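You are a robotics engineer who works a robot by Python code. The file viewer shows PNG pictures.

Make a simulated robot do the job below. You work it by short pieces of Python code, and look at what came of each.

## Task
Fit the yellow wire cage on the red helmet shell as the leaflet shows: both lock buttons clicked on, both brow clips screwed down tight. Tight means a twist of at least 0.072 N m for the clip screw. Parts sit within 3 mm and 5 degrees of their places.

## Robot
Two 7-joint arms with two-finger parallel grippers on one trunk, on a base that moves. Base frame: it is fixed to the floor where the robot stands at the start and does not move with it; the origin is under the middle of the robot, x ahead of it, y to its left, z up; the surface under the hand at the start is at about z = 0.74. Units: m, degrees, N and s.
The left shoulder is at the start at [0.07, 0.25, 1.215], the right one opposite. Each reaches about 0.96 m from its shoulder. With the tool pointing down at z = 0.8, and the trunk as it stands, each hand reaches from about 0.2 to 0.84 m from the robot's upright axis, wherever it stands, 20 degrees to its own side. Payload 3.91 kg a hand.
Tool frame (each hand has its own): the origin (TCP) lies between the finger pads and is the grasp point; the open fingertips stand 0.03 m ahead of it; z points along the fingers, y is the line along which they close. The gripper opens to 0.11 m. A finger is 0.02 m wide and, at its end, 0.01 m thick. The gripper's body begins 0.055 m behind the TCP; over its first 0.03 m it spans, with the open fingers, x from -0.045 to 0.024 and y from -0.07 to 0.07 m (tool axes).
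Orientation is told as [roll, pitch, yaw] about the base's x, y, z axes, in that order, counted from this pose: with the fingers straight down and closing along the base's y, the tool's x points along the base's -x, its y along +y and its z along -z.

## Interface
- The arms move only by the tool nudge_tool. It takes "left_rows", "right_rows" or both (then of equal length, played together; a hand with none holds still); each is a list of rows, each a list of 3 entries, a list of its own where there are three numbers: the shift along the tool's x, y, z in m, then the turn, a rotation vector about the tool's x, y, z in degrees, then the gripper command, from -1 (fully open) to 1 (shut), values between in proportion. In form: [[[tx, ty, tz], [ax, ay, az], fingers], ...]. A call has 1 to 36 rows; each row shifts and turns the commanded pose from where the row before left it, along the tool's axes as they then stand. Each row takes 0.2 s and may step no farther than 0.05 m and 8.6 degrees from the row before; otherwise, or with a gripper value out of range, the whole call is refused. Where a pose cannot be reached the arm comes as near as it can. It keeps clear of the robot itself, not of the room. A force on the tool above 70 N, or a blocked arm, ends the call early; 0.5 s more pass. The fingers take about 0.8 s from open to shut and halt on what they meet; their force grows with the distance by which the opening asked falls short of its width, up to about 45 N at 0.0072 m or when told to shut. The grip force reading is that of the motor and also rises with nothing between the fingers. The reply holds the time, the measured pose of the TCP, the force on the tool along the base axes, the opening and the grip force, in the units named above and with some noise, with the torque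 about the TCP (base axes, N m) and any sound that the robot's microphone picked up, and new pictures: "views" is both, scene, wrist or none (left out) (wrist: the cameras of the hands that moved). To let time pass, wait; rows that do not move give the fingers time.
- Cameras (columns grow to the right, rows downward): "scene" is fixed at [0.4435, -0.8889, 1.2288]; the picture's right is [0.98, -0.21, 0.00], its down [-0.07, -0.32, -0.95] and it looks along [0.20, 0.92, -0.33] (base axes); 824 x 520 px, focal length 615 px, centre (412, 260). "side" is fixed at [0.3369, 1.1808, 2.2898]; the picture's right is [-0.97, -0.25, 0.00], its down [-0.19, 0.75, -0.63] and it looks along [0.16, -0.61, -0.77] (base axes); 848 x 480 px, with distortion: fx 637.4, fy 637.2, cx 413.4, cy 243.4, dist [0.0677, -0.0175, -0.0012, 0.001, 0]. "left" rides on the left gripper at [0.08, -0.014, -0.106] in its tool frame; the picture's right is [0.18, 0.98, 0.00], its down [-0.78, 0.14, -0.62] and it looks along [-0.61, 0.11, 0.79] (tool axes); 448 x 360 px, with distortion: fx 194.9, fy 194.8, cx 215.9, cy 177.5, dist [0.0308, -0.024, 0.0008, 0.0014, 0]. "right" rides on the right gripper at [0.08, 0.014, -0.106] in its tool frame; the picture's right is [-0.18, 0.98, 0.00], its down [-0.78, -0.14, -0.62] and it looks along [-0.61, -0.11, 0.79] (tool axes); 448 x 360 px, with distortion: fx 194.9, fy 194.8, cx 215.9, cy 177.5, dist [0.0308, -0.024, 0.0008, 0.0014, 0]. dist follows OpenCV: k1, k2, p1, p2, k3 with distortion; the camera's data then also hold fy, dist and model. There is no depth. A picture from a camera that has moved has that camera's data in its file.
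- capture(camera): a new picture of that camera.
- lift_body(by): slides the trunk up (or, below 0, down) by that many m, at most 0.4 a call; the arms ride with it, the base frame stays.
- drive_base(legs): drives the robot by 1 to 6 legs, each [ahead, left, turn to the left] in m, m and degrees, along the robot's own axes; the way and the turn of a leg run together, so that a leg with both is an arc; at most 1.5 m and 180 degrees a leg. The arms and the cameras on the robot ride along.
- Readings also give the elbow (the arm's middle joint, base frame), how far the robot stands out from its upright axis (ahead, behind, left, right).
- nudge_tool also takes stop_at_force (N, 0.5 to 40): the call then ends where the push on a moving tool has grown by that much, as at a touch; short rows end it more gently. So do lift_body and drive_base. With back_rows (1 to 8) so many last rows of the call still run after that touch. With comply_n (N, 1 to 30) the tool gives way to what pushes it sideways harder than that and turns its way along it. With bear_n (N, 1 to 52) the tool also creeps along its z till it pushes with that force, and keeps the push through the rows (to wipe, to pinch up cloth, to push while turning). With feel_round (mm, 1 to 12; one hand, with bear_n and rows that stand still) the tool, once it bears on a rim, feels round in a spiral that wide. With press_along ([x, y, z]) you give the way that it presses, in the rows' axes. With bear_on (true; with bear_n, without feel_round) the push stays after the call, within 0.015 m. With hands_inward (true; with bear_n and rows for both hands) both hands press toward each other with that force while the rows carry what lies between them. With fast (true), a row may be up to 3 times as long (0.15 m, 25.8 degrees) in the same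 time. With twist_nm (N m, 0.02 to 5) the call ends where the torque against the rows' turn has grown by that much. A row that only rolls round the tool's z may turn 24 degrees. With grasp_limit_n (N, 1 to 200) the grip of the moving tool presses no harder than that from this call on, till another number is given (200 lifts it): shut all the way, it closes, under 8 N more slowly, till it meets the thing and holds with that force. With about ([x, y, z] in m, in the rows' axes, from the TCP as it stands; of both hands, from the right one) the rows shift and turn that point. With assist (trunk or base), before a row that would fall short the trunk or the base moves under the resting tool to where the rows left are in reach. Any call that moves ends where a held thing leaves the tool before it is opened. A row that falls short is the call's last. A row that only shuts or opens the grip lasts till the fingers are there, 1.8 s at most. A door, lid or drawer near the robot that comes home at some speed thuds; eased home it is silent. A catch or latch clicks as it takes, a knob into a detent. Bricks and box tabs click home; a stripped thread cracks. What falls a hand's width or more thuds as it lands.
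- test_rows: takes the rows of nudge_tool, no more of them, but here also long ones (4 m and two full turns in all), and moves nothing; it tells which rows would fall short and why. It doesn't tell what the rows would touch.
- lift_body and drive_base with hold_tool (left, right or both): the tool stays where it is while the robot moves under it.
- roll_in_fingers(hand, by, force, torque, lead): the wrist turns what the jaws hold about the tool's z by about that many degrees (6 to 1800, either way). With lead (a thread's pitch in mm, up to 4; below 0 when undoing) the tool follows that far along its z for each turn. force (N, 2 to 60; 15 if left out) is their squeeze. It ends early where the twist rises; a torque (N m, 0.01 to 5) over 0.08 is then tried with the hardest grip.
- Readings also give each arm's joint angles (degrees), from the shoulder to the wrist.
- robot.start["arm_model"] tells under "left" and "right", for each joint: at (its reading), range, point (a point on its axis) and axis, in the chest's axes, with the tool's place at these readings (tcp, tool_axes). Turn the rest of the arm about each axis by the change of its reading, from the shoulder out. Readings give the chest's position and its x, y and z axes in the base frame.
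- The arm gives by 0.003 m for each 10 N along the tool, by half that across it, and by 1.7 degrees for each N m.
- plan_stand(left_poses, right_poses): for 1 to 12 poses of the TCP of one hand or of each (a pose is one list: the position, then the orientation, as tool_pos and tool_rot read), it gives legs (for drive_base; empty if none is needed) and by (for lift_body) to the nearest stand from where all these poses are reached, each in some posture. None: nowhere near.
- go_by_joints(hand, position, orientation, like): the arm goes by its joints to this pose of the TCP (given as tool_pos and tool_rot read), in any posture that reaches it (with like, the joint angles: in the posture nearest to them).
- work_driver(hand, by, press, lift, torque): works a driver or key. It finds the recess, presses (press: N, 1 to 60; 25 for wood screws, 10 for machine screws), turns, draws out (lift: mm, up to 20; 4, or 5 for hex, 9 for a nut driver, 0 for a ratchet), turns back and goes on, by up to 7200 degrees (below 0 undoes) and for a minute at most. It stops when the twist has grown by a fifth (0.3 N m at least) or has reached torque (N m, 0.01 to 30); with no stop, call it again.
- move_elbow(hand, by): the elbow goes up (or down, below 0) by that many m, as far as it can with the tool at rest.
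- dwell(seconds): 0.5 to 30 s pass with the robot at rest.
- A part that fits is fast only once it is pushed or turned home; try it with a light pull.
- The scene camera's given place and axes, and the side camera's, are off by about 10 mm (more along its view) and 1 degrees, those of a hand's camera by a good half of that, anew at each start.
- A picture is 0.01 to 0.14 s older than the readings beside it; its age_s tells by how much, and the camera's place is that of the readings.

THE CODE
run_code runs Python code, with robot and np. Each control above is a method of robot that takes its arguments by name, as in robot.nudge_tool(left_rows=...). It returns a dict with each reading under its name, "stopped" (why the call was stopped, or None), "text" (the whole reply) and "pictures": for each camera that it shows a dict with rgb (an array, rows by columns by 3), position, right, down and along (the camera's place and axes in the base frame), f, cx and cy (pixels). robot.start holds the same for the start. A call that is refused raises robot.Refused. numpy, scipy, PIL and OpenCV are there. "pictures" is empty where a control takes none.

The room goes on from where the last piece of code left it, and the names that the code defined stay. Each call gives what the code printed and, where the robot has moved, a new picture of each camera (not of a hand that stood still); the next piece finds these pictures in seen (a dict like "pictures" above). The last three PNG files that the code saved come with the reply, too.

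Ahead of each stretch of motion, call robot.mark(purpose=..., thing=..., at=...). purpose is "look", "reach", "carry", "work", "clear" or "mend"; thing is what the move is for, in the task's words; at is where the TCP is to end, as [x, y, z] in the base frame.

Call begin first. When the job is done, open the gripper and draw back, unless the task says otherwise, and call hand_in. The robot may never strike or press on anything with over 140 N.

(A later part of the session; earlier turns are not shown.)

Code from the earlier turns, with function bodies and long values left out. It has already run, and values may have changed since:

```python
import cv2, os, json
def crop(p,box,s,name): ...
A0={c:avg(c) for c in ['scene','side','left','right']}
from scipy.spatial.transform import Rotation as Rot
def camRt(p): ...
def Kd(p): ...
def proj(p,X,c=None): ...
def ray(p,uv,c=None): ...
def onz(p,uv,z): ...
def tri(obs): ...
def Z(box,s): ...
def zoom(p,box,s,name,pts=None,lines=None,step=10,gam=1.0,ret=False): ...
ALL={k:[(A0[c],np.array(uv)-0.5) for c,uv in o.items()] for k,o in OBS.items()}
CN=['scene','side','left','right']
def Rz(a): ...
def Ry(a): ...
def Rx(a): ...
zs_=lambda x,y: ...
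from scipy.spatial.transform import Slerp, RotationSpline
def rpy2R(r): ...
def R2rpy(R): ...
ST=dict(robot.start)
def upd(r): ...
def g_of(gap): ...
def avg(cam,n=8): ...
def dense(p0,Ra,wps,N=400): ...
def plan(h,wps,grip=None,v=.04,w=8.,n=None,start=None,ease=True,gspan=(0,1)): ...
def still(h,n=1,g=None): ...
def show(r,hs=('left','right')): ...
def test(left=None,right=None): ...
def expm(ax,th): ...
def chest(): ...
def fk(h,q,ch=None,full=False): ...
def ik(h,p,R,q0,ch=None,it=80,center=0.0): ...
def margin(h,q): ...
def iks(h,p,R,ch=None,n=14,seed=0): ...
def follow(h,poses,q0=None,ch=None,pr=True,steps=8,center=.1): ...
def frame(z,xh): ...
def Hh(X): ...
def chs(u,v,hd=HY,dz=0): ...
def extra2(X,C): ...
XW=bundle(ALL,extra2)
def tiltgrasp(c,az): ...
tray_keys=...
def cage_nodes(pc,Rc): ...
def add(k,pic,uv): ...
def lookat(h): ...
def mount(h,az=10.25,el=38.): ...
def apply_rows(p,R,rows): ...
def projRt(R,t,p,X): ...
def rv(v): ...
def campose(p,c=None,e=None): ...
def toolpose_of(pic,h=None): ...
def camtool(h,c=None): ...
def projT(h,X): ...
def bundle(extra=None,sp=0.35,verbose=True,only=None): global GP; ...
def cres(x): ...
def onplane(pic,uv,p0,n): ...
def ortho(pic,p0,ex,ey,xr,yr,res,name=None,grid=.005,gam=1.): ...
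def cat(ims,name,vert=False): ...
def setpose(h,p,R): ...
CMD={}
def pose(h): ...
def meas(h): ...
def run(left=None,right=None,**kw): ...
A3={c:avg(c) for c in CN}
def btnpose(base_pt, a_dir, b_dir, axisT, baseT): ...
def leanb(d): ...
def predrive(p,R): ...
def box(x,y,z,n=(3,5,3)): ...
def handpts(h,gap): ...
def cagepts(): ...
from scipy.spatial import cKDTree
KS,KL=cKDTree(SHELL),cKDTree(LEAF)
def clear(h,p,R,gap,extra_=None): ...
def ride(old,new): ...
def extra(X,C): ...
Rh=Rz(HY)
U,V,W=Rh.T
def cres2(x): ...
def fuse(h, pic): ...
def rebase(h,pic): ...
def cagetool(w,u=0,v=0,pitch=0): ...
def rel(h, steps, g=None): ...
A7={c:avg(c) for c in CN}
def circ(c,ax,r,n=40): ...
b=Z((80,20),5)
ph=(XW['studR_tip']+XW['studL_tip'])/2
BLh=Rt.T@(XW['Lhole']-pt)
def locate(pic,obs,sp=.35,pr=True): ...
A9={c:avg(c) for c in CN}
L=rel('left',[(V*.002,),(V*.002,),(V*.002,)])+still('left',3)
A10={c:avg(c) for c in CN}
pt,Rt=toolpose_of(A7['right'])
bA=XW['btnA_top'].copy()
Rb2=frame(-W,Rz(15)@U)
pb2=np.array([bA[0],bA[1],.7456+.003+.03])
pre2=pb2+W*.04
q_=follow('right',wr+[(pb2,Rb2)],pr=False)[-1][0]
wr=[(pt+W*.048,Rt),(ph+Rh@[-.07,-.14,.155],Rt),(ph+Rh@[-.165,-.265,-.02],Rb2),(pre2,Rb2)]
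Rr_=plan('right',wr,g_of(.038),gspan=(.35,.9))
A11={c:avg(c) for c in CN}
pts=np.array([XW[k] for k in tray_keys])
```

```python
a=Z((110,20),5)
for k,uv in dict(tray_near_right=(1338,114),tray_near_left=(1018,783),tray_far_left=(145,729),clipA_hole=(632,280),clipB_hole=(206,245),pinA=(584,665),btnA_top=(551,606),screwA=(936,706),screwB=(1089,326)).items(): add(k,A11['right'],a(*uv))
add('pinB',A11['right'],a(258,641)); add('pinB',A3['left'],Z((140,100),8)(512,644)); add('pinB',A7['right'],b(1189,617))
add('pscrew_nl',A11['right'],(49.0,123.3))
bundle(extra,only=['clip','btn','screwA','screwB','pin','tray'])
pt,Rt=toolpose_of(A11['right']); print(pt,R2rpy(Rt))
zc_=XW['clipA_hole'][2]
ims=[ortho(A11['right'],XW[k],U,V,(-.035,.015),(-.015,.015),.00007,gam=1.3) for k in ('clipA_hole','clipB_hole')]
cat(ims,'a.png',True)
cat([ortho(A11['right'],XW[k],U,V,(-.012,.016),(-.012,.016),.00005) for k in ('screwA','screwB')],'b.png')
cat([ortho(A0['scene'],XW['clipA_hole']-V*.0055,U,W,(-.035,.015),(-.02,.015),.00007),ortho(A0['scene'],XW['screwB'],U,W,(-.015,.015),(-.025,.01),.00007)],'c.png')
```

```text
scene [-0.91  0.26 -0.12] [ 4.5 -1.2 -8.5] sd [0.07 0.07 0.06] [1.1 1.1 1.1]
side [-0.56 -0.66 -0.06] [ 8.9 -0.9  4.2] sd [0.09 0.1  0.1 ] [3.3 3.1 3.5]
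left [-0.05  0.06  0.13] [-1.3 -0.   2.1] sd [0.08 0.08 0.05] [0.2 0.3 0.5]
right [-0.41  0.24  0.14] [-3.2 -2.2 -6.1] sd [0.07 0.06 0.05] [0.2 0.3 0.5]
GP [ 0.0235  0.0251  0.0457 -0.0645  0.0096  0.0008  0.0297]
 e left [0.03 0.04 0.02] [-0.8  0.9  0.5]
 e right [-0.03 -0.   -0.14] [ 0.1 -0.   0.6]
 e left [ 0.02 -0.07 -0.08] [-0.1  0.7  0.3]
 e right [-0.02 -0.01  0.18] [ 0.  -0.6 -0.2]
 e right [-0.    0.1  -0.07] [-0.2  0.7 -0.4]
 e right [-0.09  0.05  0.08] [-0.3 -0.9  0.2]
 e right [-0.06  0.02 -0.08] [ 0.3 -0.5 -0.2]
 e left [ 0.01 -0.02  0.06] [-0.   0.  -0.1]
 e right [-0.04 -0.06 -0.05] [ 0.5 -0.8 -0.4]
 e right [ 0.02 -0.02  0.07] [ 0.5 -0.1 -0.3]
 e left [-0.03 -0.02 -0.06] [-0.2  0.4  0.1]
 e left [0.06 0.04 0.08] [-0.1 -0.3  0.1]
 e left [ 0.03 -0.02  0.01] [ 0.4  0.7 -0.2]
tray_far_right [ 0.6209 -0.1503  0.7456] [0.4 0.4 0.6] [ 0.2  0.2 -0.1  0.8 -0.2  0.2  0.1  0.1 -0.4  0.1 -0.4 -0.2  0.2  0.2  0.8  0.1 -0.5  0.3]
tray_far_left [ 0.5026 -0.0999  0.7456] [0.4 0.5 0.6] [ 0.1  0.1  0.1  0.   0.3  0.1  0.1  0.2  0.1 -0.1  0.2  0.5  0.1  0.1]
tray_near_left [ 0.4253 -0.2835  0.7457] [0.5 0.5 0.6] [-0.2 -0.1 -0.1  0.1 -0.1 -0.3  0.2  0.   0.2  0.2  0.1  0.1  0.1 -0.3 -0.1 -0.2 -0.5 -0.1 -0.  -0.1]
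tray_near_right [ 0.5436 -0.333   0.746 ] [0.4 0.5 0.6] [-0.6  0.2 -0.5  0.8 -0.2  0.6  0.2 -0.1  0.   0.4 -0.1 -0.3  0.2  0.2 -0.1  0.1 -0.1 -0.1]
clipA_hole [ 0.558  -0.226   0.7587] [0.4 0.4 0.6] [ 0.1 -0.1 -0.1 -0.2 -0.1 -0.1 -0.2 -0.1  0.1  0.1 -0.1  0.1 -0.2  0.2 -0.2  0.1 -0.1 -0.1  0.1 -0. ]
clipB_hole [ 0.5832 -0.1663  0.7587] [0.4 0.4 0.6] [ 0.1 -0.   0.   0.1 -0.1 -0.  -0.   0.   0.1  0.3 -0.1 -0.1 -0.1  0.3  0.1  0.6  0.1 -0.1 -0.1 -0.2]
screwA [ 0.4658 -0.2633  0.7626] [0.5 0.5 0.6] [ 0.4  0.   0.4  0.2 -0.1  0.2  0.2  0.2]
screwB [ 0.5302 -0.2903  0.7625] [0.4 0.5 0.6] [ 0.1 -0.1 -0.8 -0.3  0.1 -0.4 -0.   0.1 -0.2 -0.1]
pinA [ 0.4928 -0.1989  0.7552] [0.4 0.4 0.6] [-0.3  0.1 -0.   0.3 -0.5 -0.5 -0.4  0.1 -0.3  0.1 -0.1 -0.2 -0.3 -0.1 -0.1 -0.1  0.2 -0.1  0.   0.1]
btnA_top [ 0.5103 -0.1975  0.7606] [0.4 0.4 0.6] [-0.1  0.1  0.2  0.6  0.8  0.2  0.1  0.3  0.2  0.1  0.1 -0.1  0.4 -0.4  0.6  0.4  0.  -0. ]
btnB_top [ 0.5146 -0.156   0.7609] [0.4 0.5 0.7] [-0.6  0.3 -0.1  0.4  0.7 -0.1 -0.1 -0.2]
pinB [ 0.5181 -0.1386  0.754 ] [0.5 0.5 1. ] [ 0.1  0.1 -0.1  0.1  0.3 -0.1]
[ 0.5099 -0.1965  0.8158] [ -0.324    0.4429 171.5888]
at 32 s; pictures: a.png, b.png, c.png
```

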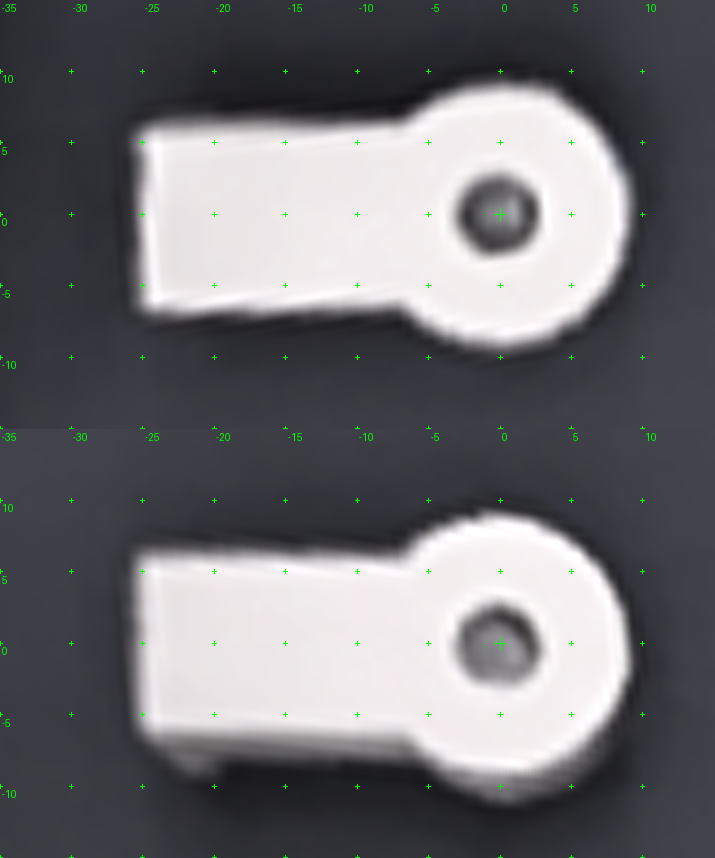

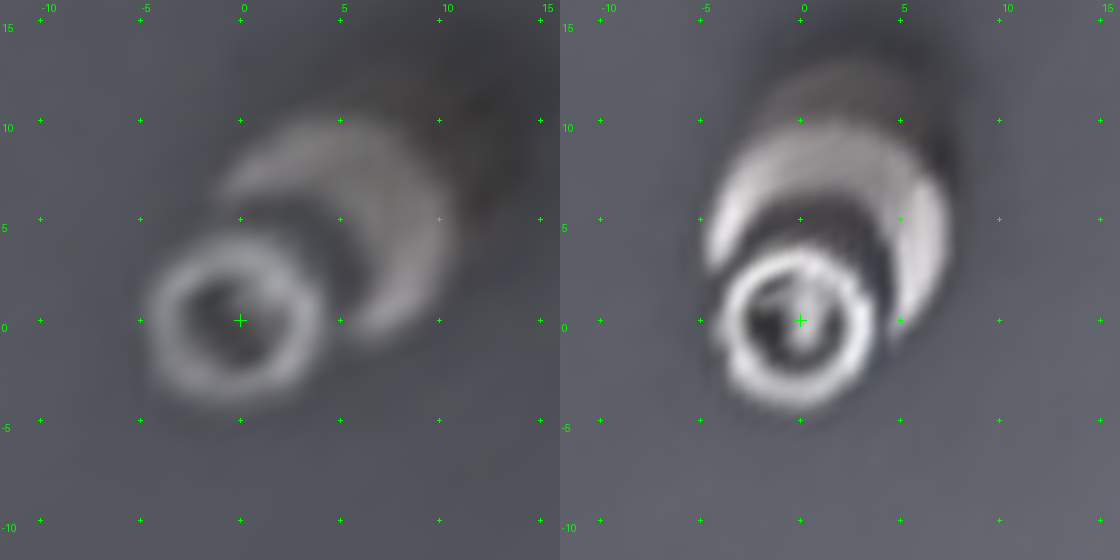

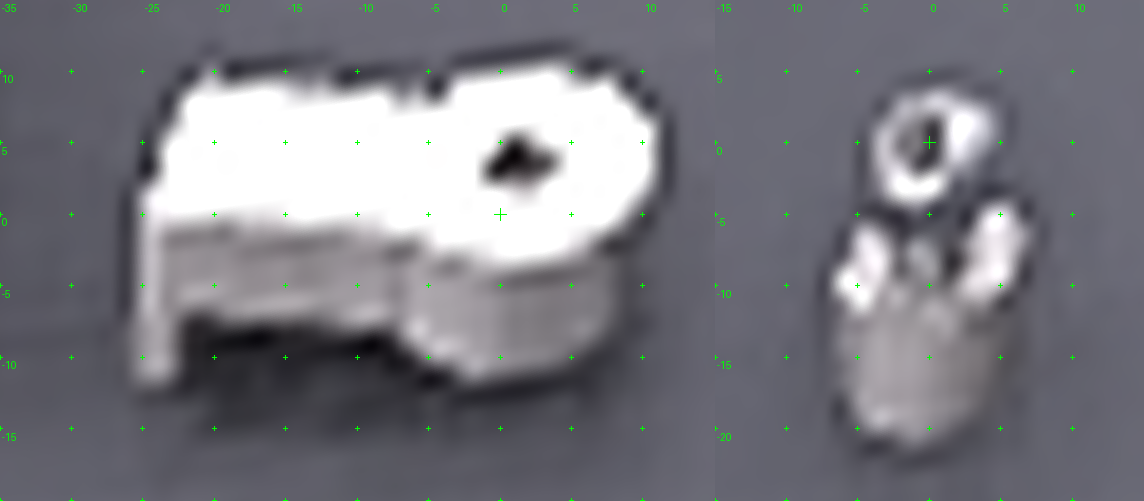

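```python
CMD['right']=(pt,Rt)
bA=XW['btnA_top']; pb2=np.array([bA[0]-.0001,bA[1],.7457+.0035+.03])
Rr_=plan('right',[(pb2,Rb2)],n=4,grip=g_of(.034))+still('right',1,g_of(.028))
robot.mark(purpose='reach',thing='right lock button',at=pb2.tolist())
r=run(None,Rr_+still('right',3,1.))
A12={c:avg(c) for c in CN}
zoom(A12['right'],(110,20,400,230),5,'a.png',pts=proj(A12['right'],np.array([XW[k] for k in tray_keys]))+.5,gam=.7)
zoom(A12['scene'],(310,380,400,450),12,'b.png')
```

```text
t 35.3 stopped: None
  right [0.5127, -0.1982, 0.7813] [0.4, -0.2, 172.1] F [1.1, -0.1, 0.1] T [-0.01, 0.0, 0.01] gap 0.0225 gf 45.5 q [65.6, 48.4, -99.9, 115.4, -118.0, 72.9, 56.7]
  | right joints allow a turn about the tool's z of: [120.0, -240.0]
   right meas-cmd mm [ 2.5 -0.7  2.1] deg [-0.37  0.25  0.2 ]
at 35 s; pictures: scene, right, side, a.png, b.png
```

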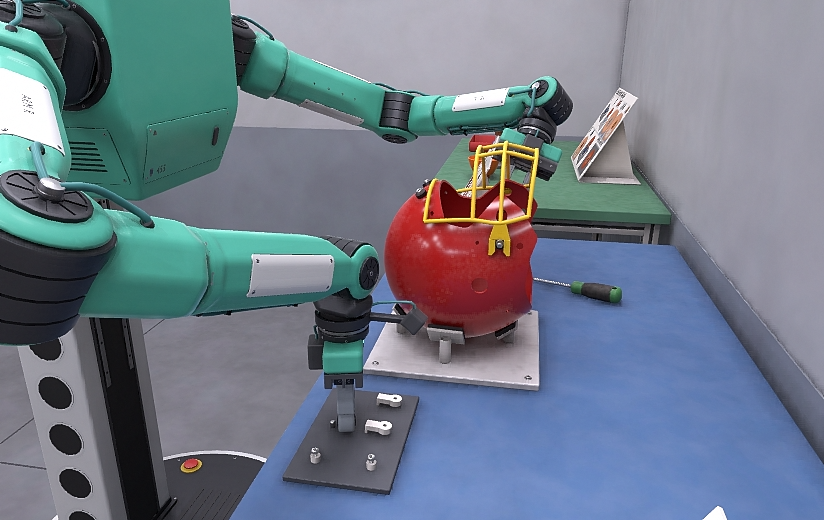

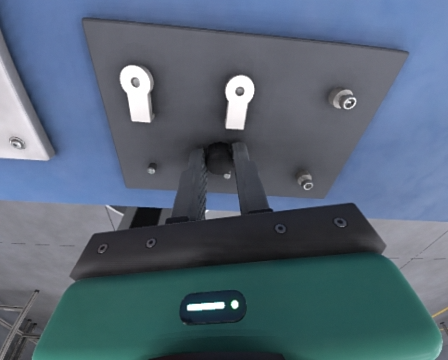

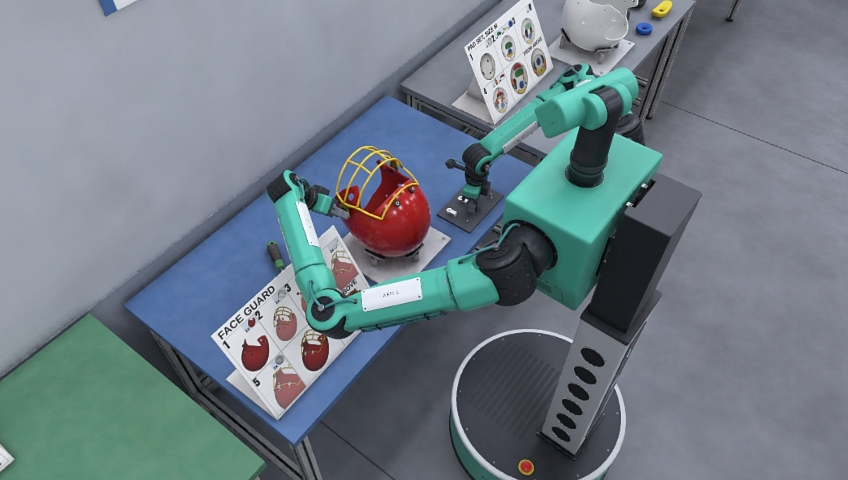

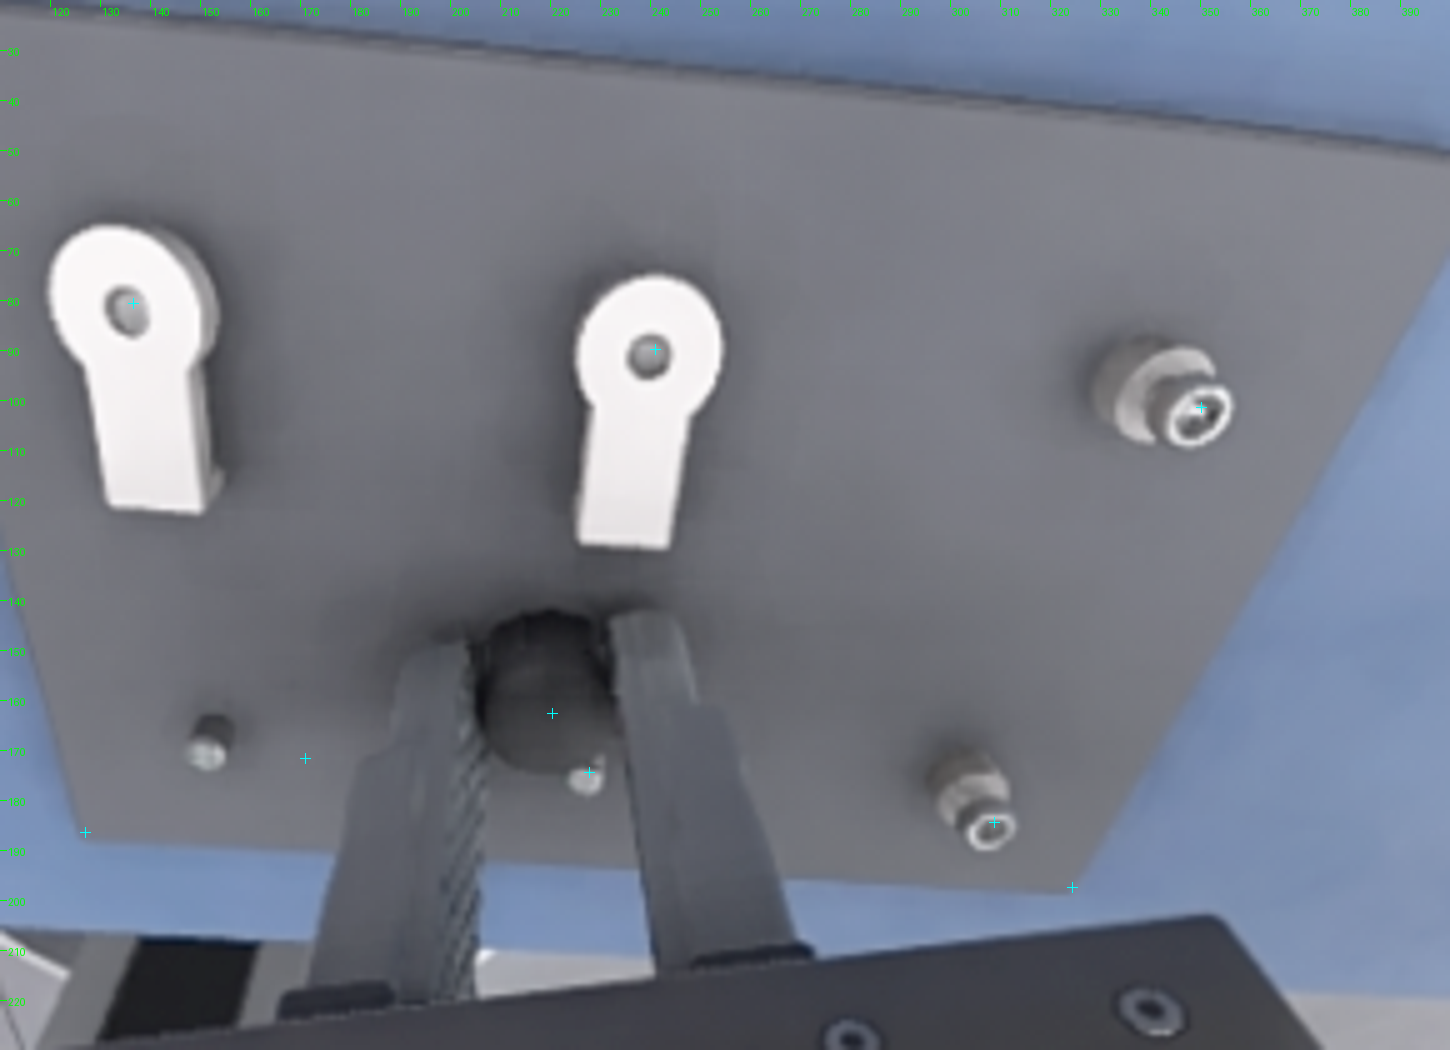

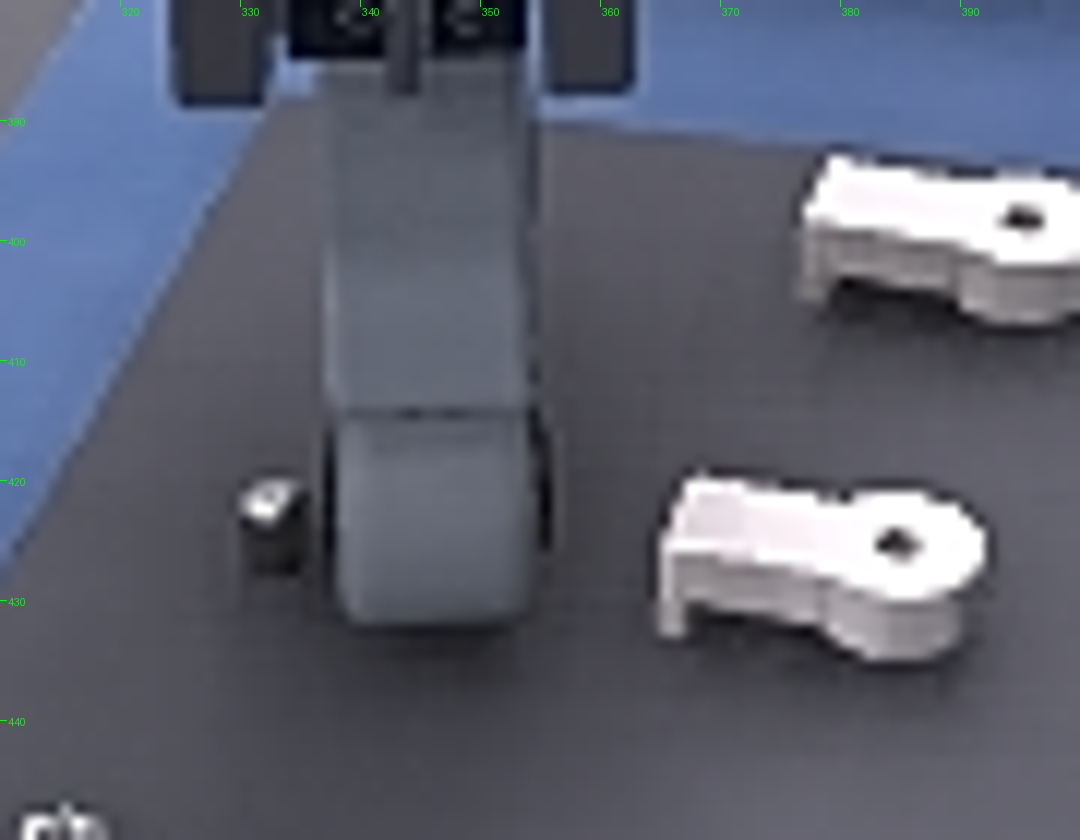

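```python
for k,uv in dict(tray_near_left=(1069,893),tray_far_left=(82,838),clipA_hole=(649,356),clipB_hole=(127,311),pinA=(586,779),pinB=(206,753),screwA=(990,830),screwB=(1198,415)).items(): add(k,A12['right'],a(*uv))
add('pscrew_nl',A12['right'],(16.8,143.2)); add('tray_near_right',A12['right'],(409.8,52.3))
pt,Rt=locate(A12['right'],[(k,o_[1]+.5) for k in ALL for o_ in ALL[k] if o_[0] is A12['right']])
print(pt,R2rpy(Rt))
BR_axis=Rt.T@(-W); BR_base=Rt.T@(np.array([bA[0],bA[1],.7466])-pt); print(BR_axis,BR_base); BR_base[1]=0
CMD['right']=(pt,Rt)
def axpose(base_pt,a_dir,xdir,axisT,baseT):
    R=frame(a_dir,xdir)@frame(axisT,[1,0,0]).T; return base_pt-R@baseT,R
studR=XW['studR_tip']-U*.001-W*.0006
ps_,Rs_=axpose(studR-V*.022,V,U,BR_axis,BR_base)
sl=Slerp([0,1],Rot.from_matrix([Rt,Rs_]))
wr=[(pt+W*.03,Rt),(ph+Rh@[-.10,-.25,-.06],sl(.55).as_matrix()),(ps_-V*.02,Rs_),(ps_,Rs_)]
Rr_=plan('right',wr); print(len(Rr_))
for i in range(1,len(Rr_)+1,2):
    PR=clear('right',*apply_rows(pt,Rt,Rr_[:i]),.024); print(np.round([KS.query(PR)[0].min(),PR[:,2].min()],3),end=' ')
r=robot.test_rows(right_rows=Rr_); print(r['text'])
if 'every row' in r['text']:
    robot.mark(purpose='carry',thing='right lock button',at=ps_.tolist())
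    r=run(None,Rr_)
    A13={c:avg(c) for c in CN}
    zoom(A13['right'],(110,20,340,230),6,'a.png',pts=proj(A13['right'],np.array([studR]))+.5,gam=.7,lines=[projT('right',circ(BR_base,BR_axis,.0115)),projT('right',circ(BR_base-BR_axis*.014,BR_axis,.011))])
    zoom(A13['side'],(350,120,440,200),12,'b.png',gam=.7)
```

```text
e [ 0.04 -0.   -0.05] [ 0.3 -1.  -1.1] res [-0.1  0.   0.3 -0.1 -0.5  0.6 -0.1 -0.1  0.2  0.1 -0.3 -0.1  0.4 -0.2  0.2 -0.1 -0.1 -0.1  0.2 -0.2]
[ 0.5117 -0.1978  0.7804] [  0.1974  -0.2641 172.0745]
[ 0.0046 -0.0034  1.    ] [-0.0013 -0.0003  0.0338]
15
[0.113 0.767] [0.118 0.8  ] [0.124 0.824] [0.11  0.848] [0.093 0.874] [0.083 0.892] [0.069 0.893] [0.045 0.89 ] every row is in reach
t 38.8 stopped: None
  right [0.7201, -0.1764, 0.9623] [-89.9, 0.3, 156.9] F [-0.5, 0.2, 0.7] T [-0.02, -0.01, -0.03] gap 0.0225 gf 45.6 q [47.4, 38.6, -59.5, 80.4, -28.9, 56.9, -5.9]
  | right joints allow a turn about the tool's z of: [220.0, -180.0]
   right meas-cmd mm [-0.4 -0.3  2.5] deg [-0.03 -0.31 -0.26]
at 39 s; pictures: scene, right, side, a.png, b.png
```

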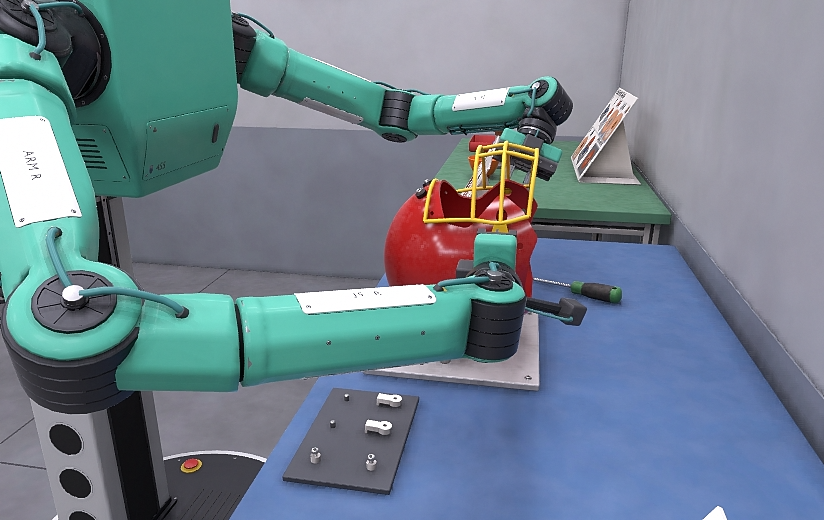

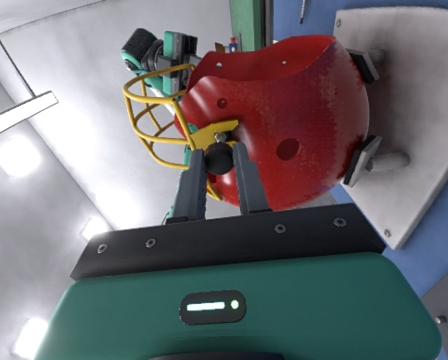

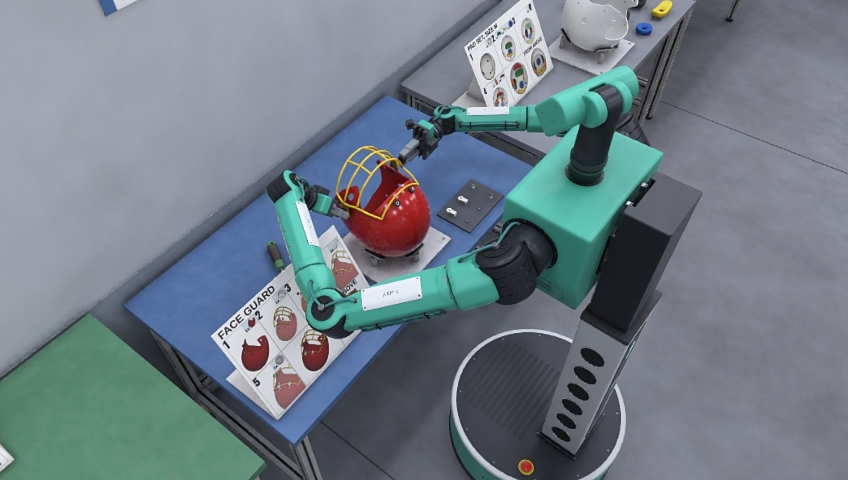

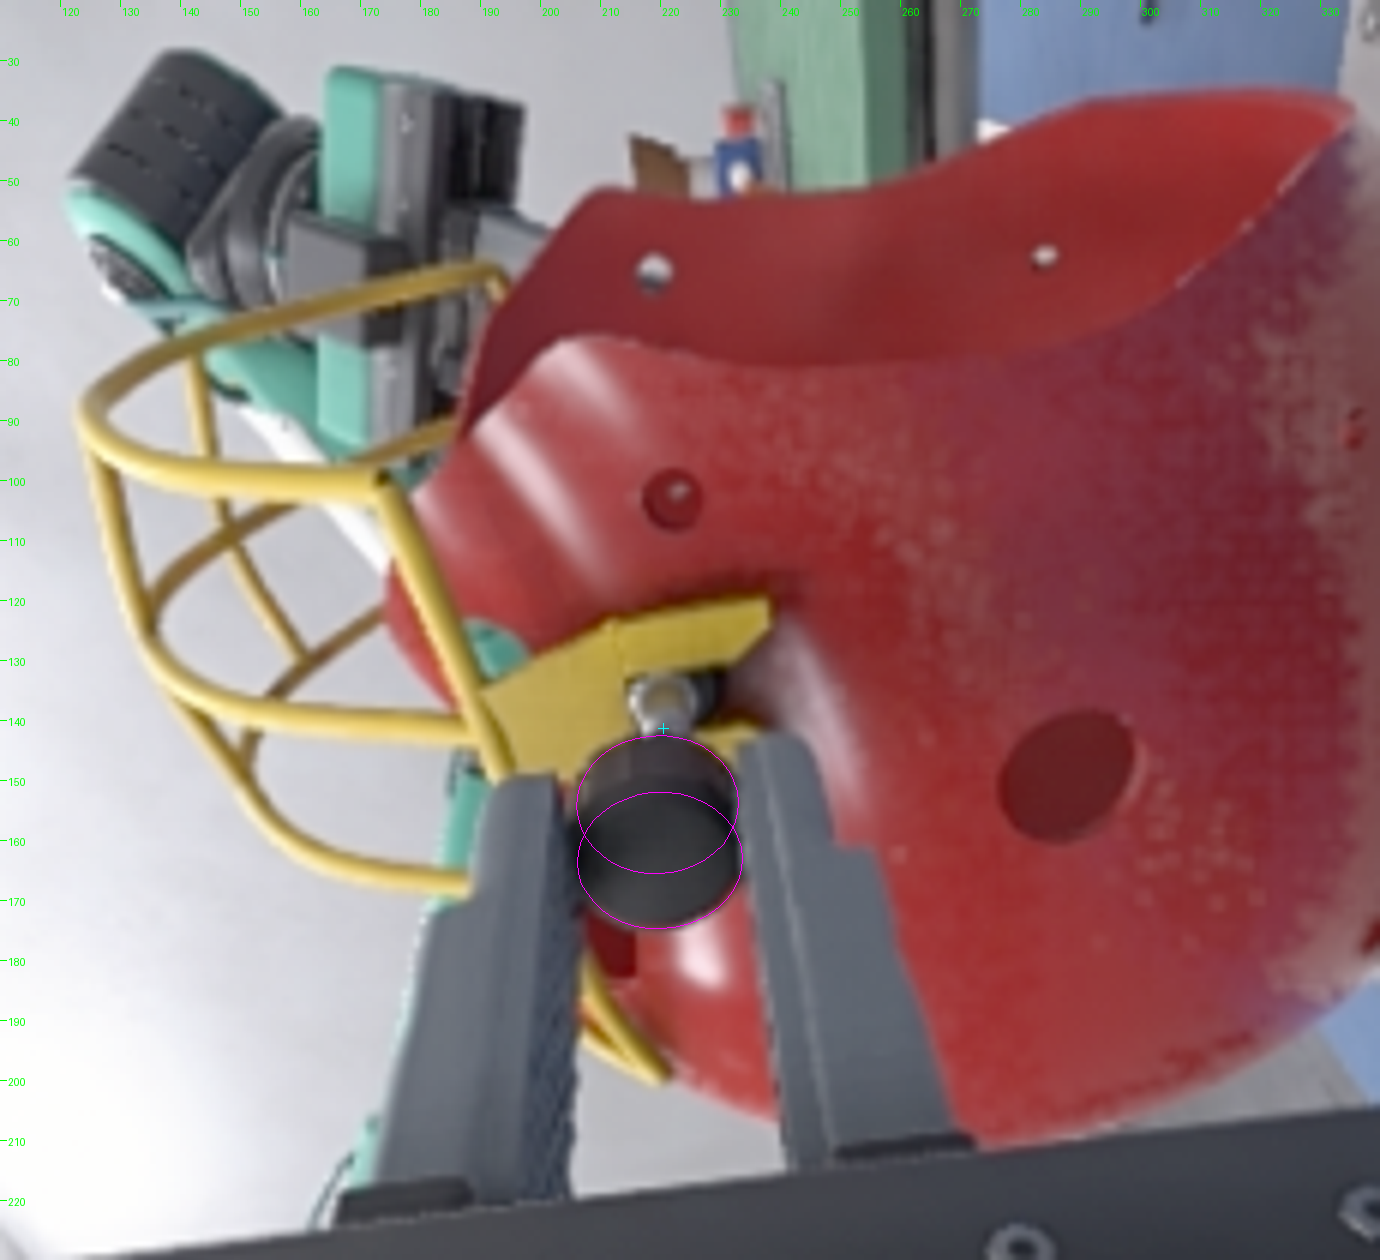

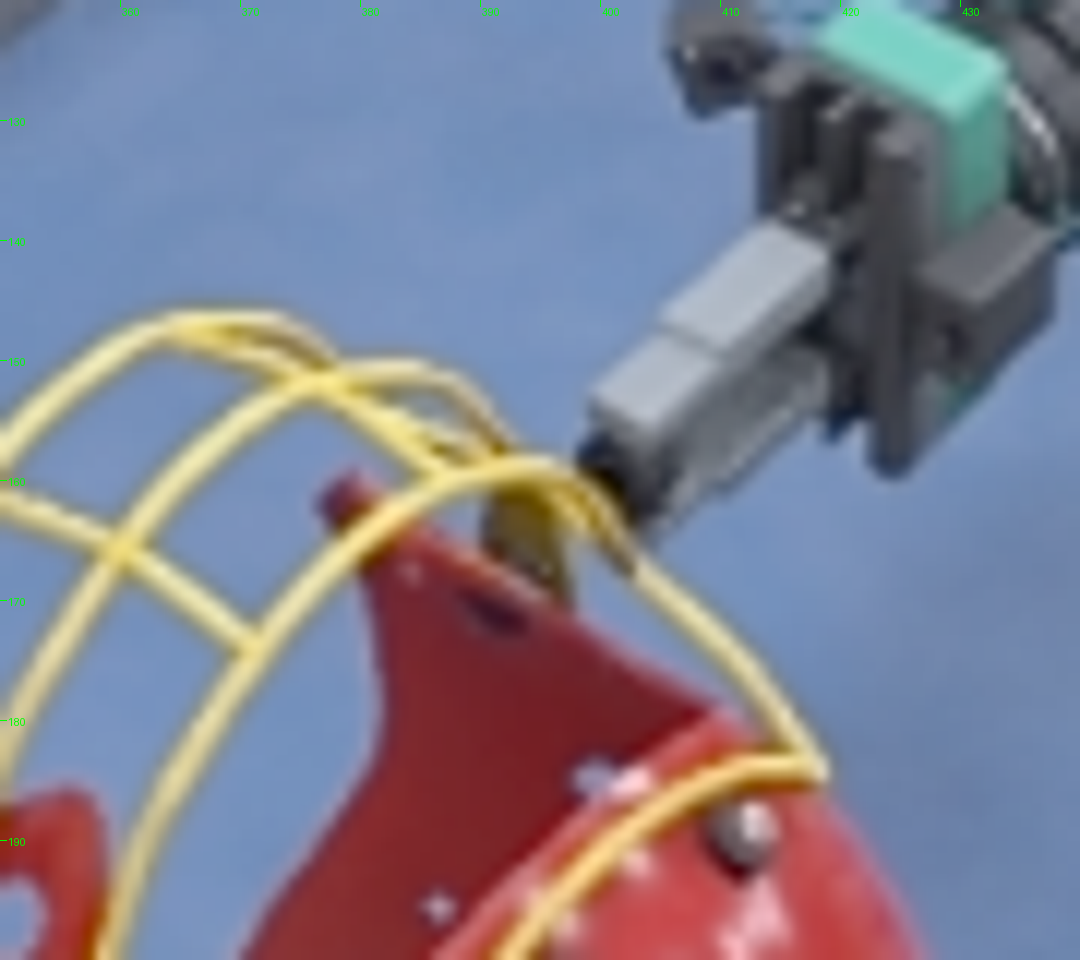

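```python
pts=np.array([XW[k] for k in XW if k.startswith(('plate','pscrew'))])
zoom(A13['right'],(320,0,448,260),5,'a.png',pts=proj(A13['right'],pts)+.5)
pt,Rt=toolpose_of(A13['right']); print(Hh(pt+Rt@BR_base),Rh.T@Rt@BR_axis)
cat([ortho(A13['right'],ph-V*v_,U,W,(-.02,.035),(-.025,.025),.00008,gam=.7) for v_ in (.110,.100)]+[],'b.png')
ortho(A11['scene'],ph-V*.100,U,W,(-.02,.035),(-.025,.025),.00008,'c.png',gam=.7)
```

```text
[-0.0016 -0.1418  0.001 ] [ 0.0052  1.     -0.0001]
at 39 s; pictures: a.png, b.png, c.png
```

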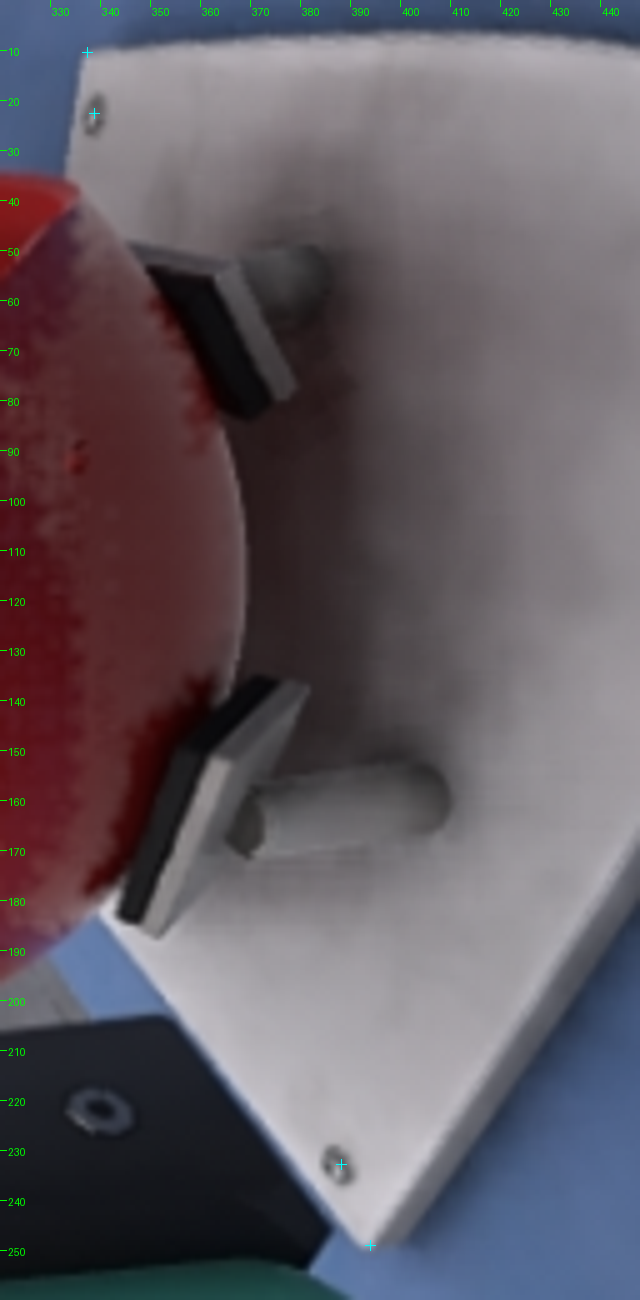

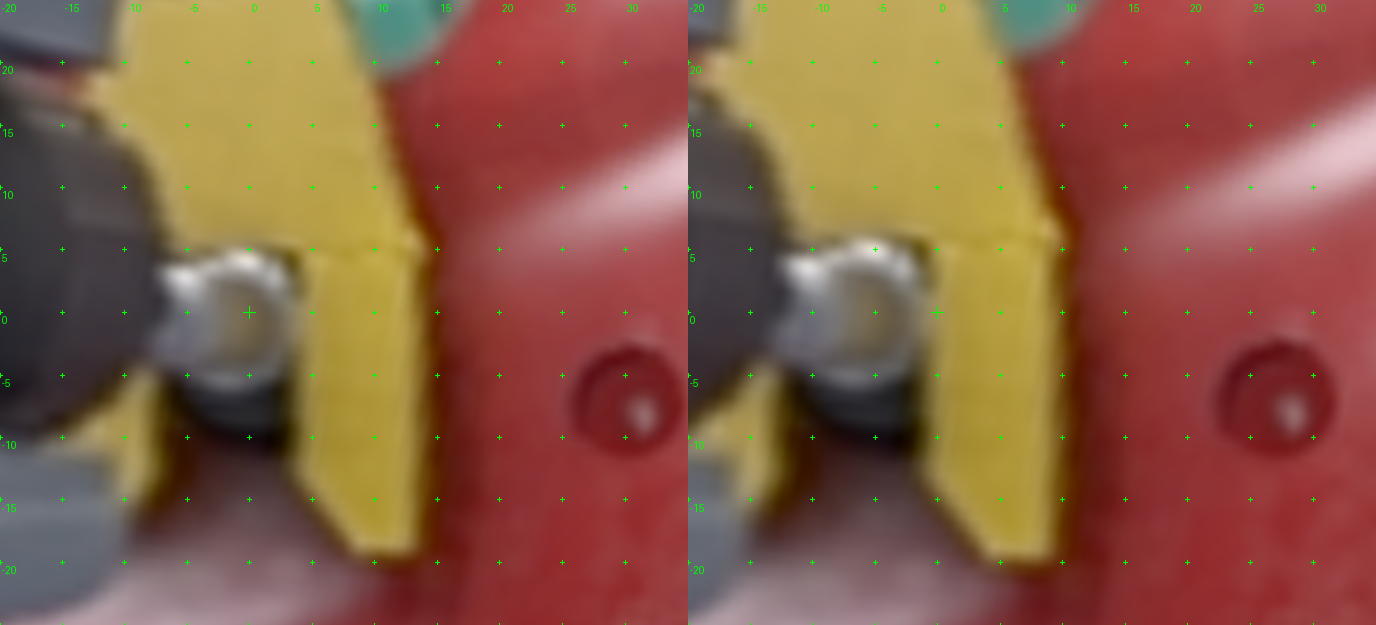

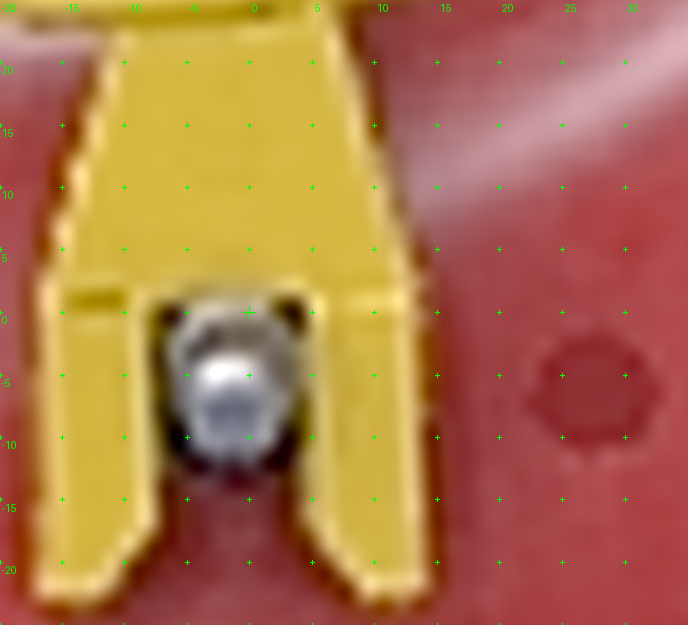

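```python
Rr_=rel('right',[(V*.006-W*.0008,),(V*.009,),(V*.0045,)])
r=run(None,Rr_)
A14={c:avg(c) for c in ['right']}
pt,Rt=toolpose_of(A14['right']); print(Hh(pt+Rt@BR_base),Rh.T@Rt@BR_axis)
def oshift(picA,picB,p0,ex,ey,xr,yr,res=.0002,m=.004):
    a_=np.array(ortho(picA,p0,ex,ey,xr,yr,res,grid=10.)).astype(np.float32); b_=np.array(ortho(picB,p0,ex,ey,(xr[0]-m,xr[1]+m),(yr[0]-m,yr[1]+m),res,grid=10.)).astype(np.float32)
    c=cv2.matchTemplate(b_,a_,cv2.TM_CCOEFF_NORMED); j,i=np.unravel_index(c.argmax(),c.shape)
    return np.array([i*res-m,-(j*res-m)]),c.max()
print(oshift(A13['right'],A14['right'],ph-V*.110,U,W,(.007,.018),(-.024,.014)),oshift(A13['right'],A14['right'],ph-V*.100,U,W,(.02,.036),(-.015,.001)))
cat([ortho(A14['right'],ph-V*v_,U,W,(-.02,.035),(-.025,.025),.00008,gam=.7) for v_ in (.110,.100)]+[],'b.png')
```

```text
t 39.8 stopped: None
  right [0.7272, -0.1569, 0.9598] [-89.9, 0.3, 156.9] F [0.2, -0.9, -0.3] T [0.02, 0.02, 0.04] gap 0.0225 gf 44.6 q [47.6, 36.9, -60.1, 80.5, -29.7, 55.1, -5.4]
  | right joints allow a turn about the tool's z of: [230.0, -180.0]
   right meas-cmd mm [-0.9  1.2  0.8] deg [-0.03 -0.31 -0.26]
[-0.0014 -0.1218  0.0002] [0.0048 1.     0.0008]
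(array([0.0008, 0.001 ]), np.float32(0.88098174)) (array([0.0004, 0.0008]), np.float32(0.8632801))
at 40 s; pictures: scene, right, side, b.png
```

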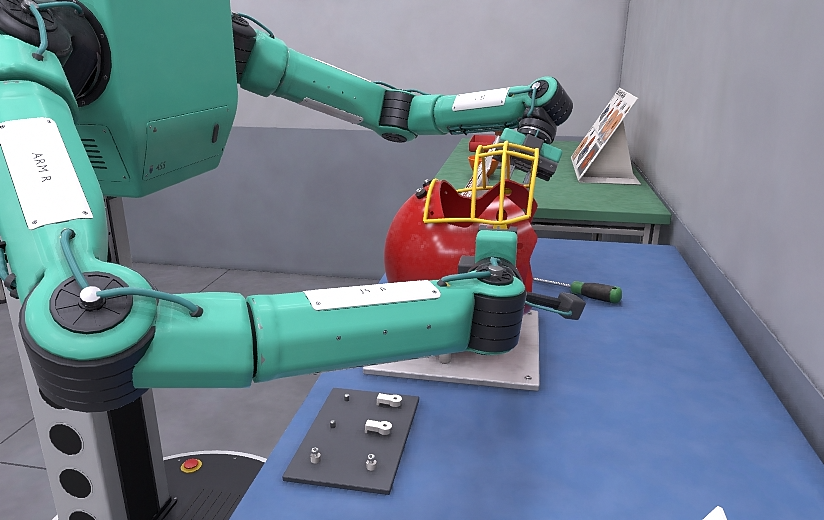

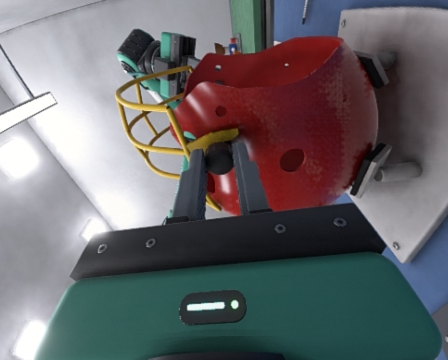

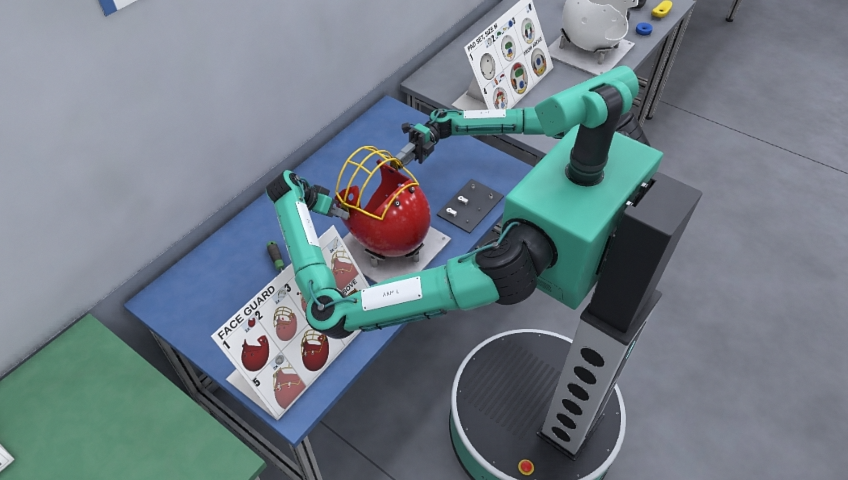

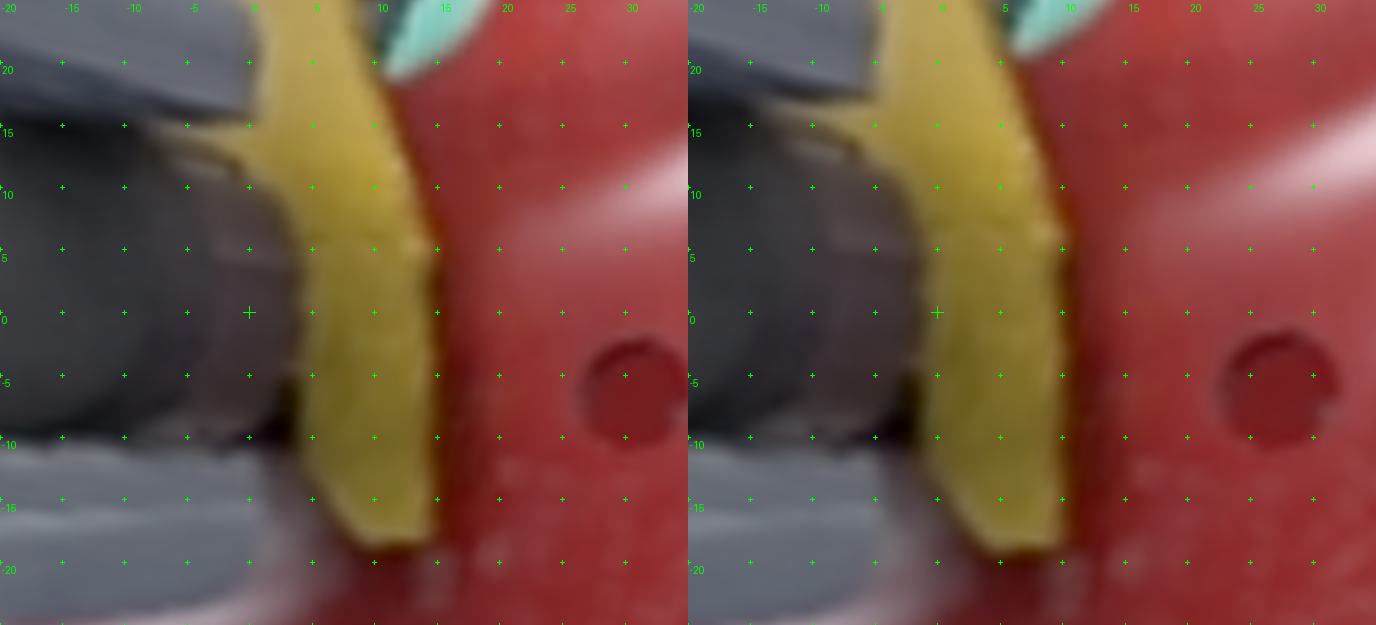

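```python
Rr_=rel('right',[(U*.0005+V*.001,)]+[(V*.0015,)]*10)
robot.mark(purpose='work',thing='right lock button',at=(CMD['right'][0]+V*.013).tolist())
r=run(None,Rr_,stop_at_force=16)
print('F',Rh.T@np.array(ST['right_force']),'left',Rh.T@np.array(ST['left_force']),Hh(meas('left')[0]+meas('left')[1]@BLh))
A15={c:avg(c) for c in ['right']}
pt,Rt=toolpose_of(A15['right']); print(Hh(pt+Rt@BR_base),Hh(meas('right')[0]+meas('right')[1]@BR_base))
zoom(A15['right'],(160,90,280,200),10,'a.png',gam=.7)
```

```text
t 42.2 stopped: None
  right [0.7341, -0.1466, 0.9588] [-89.7, 0.3, 156.9] F [-3.2, -3.5, 0.9] T [-0.05, 0.01, -0.01] gap 0.0225 gf 44.7 q [47.9, 35.7, -60.6, 80.6, -30.4, 53.8, -5.0]
  | right joints allow a turn about the tool's z of: [230.0, -180.0]
  | heard: snap
   right meas-cmd mm [-0.8 -3.  -0.2] deg [-0.21 -0.24 -0.26]
F [-1.5702 -4.4749  0.9   ] left [-0.1556  1.1295  1.4   ] [-0.0003  0.1099  0.0013]
[-0.0008 -0.1085 -0.001 ] [ 0.0002 -0.1091 -0.0016]
at 42 s; pictures: scene, right, side, a.png
```

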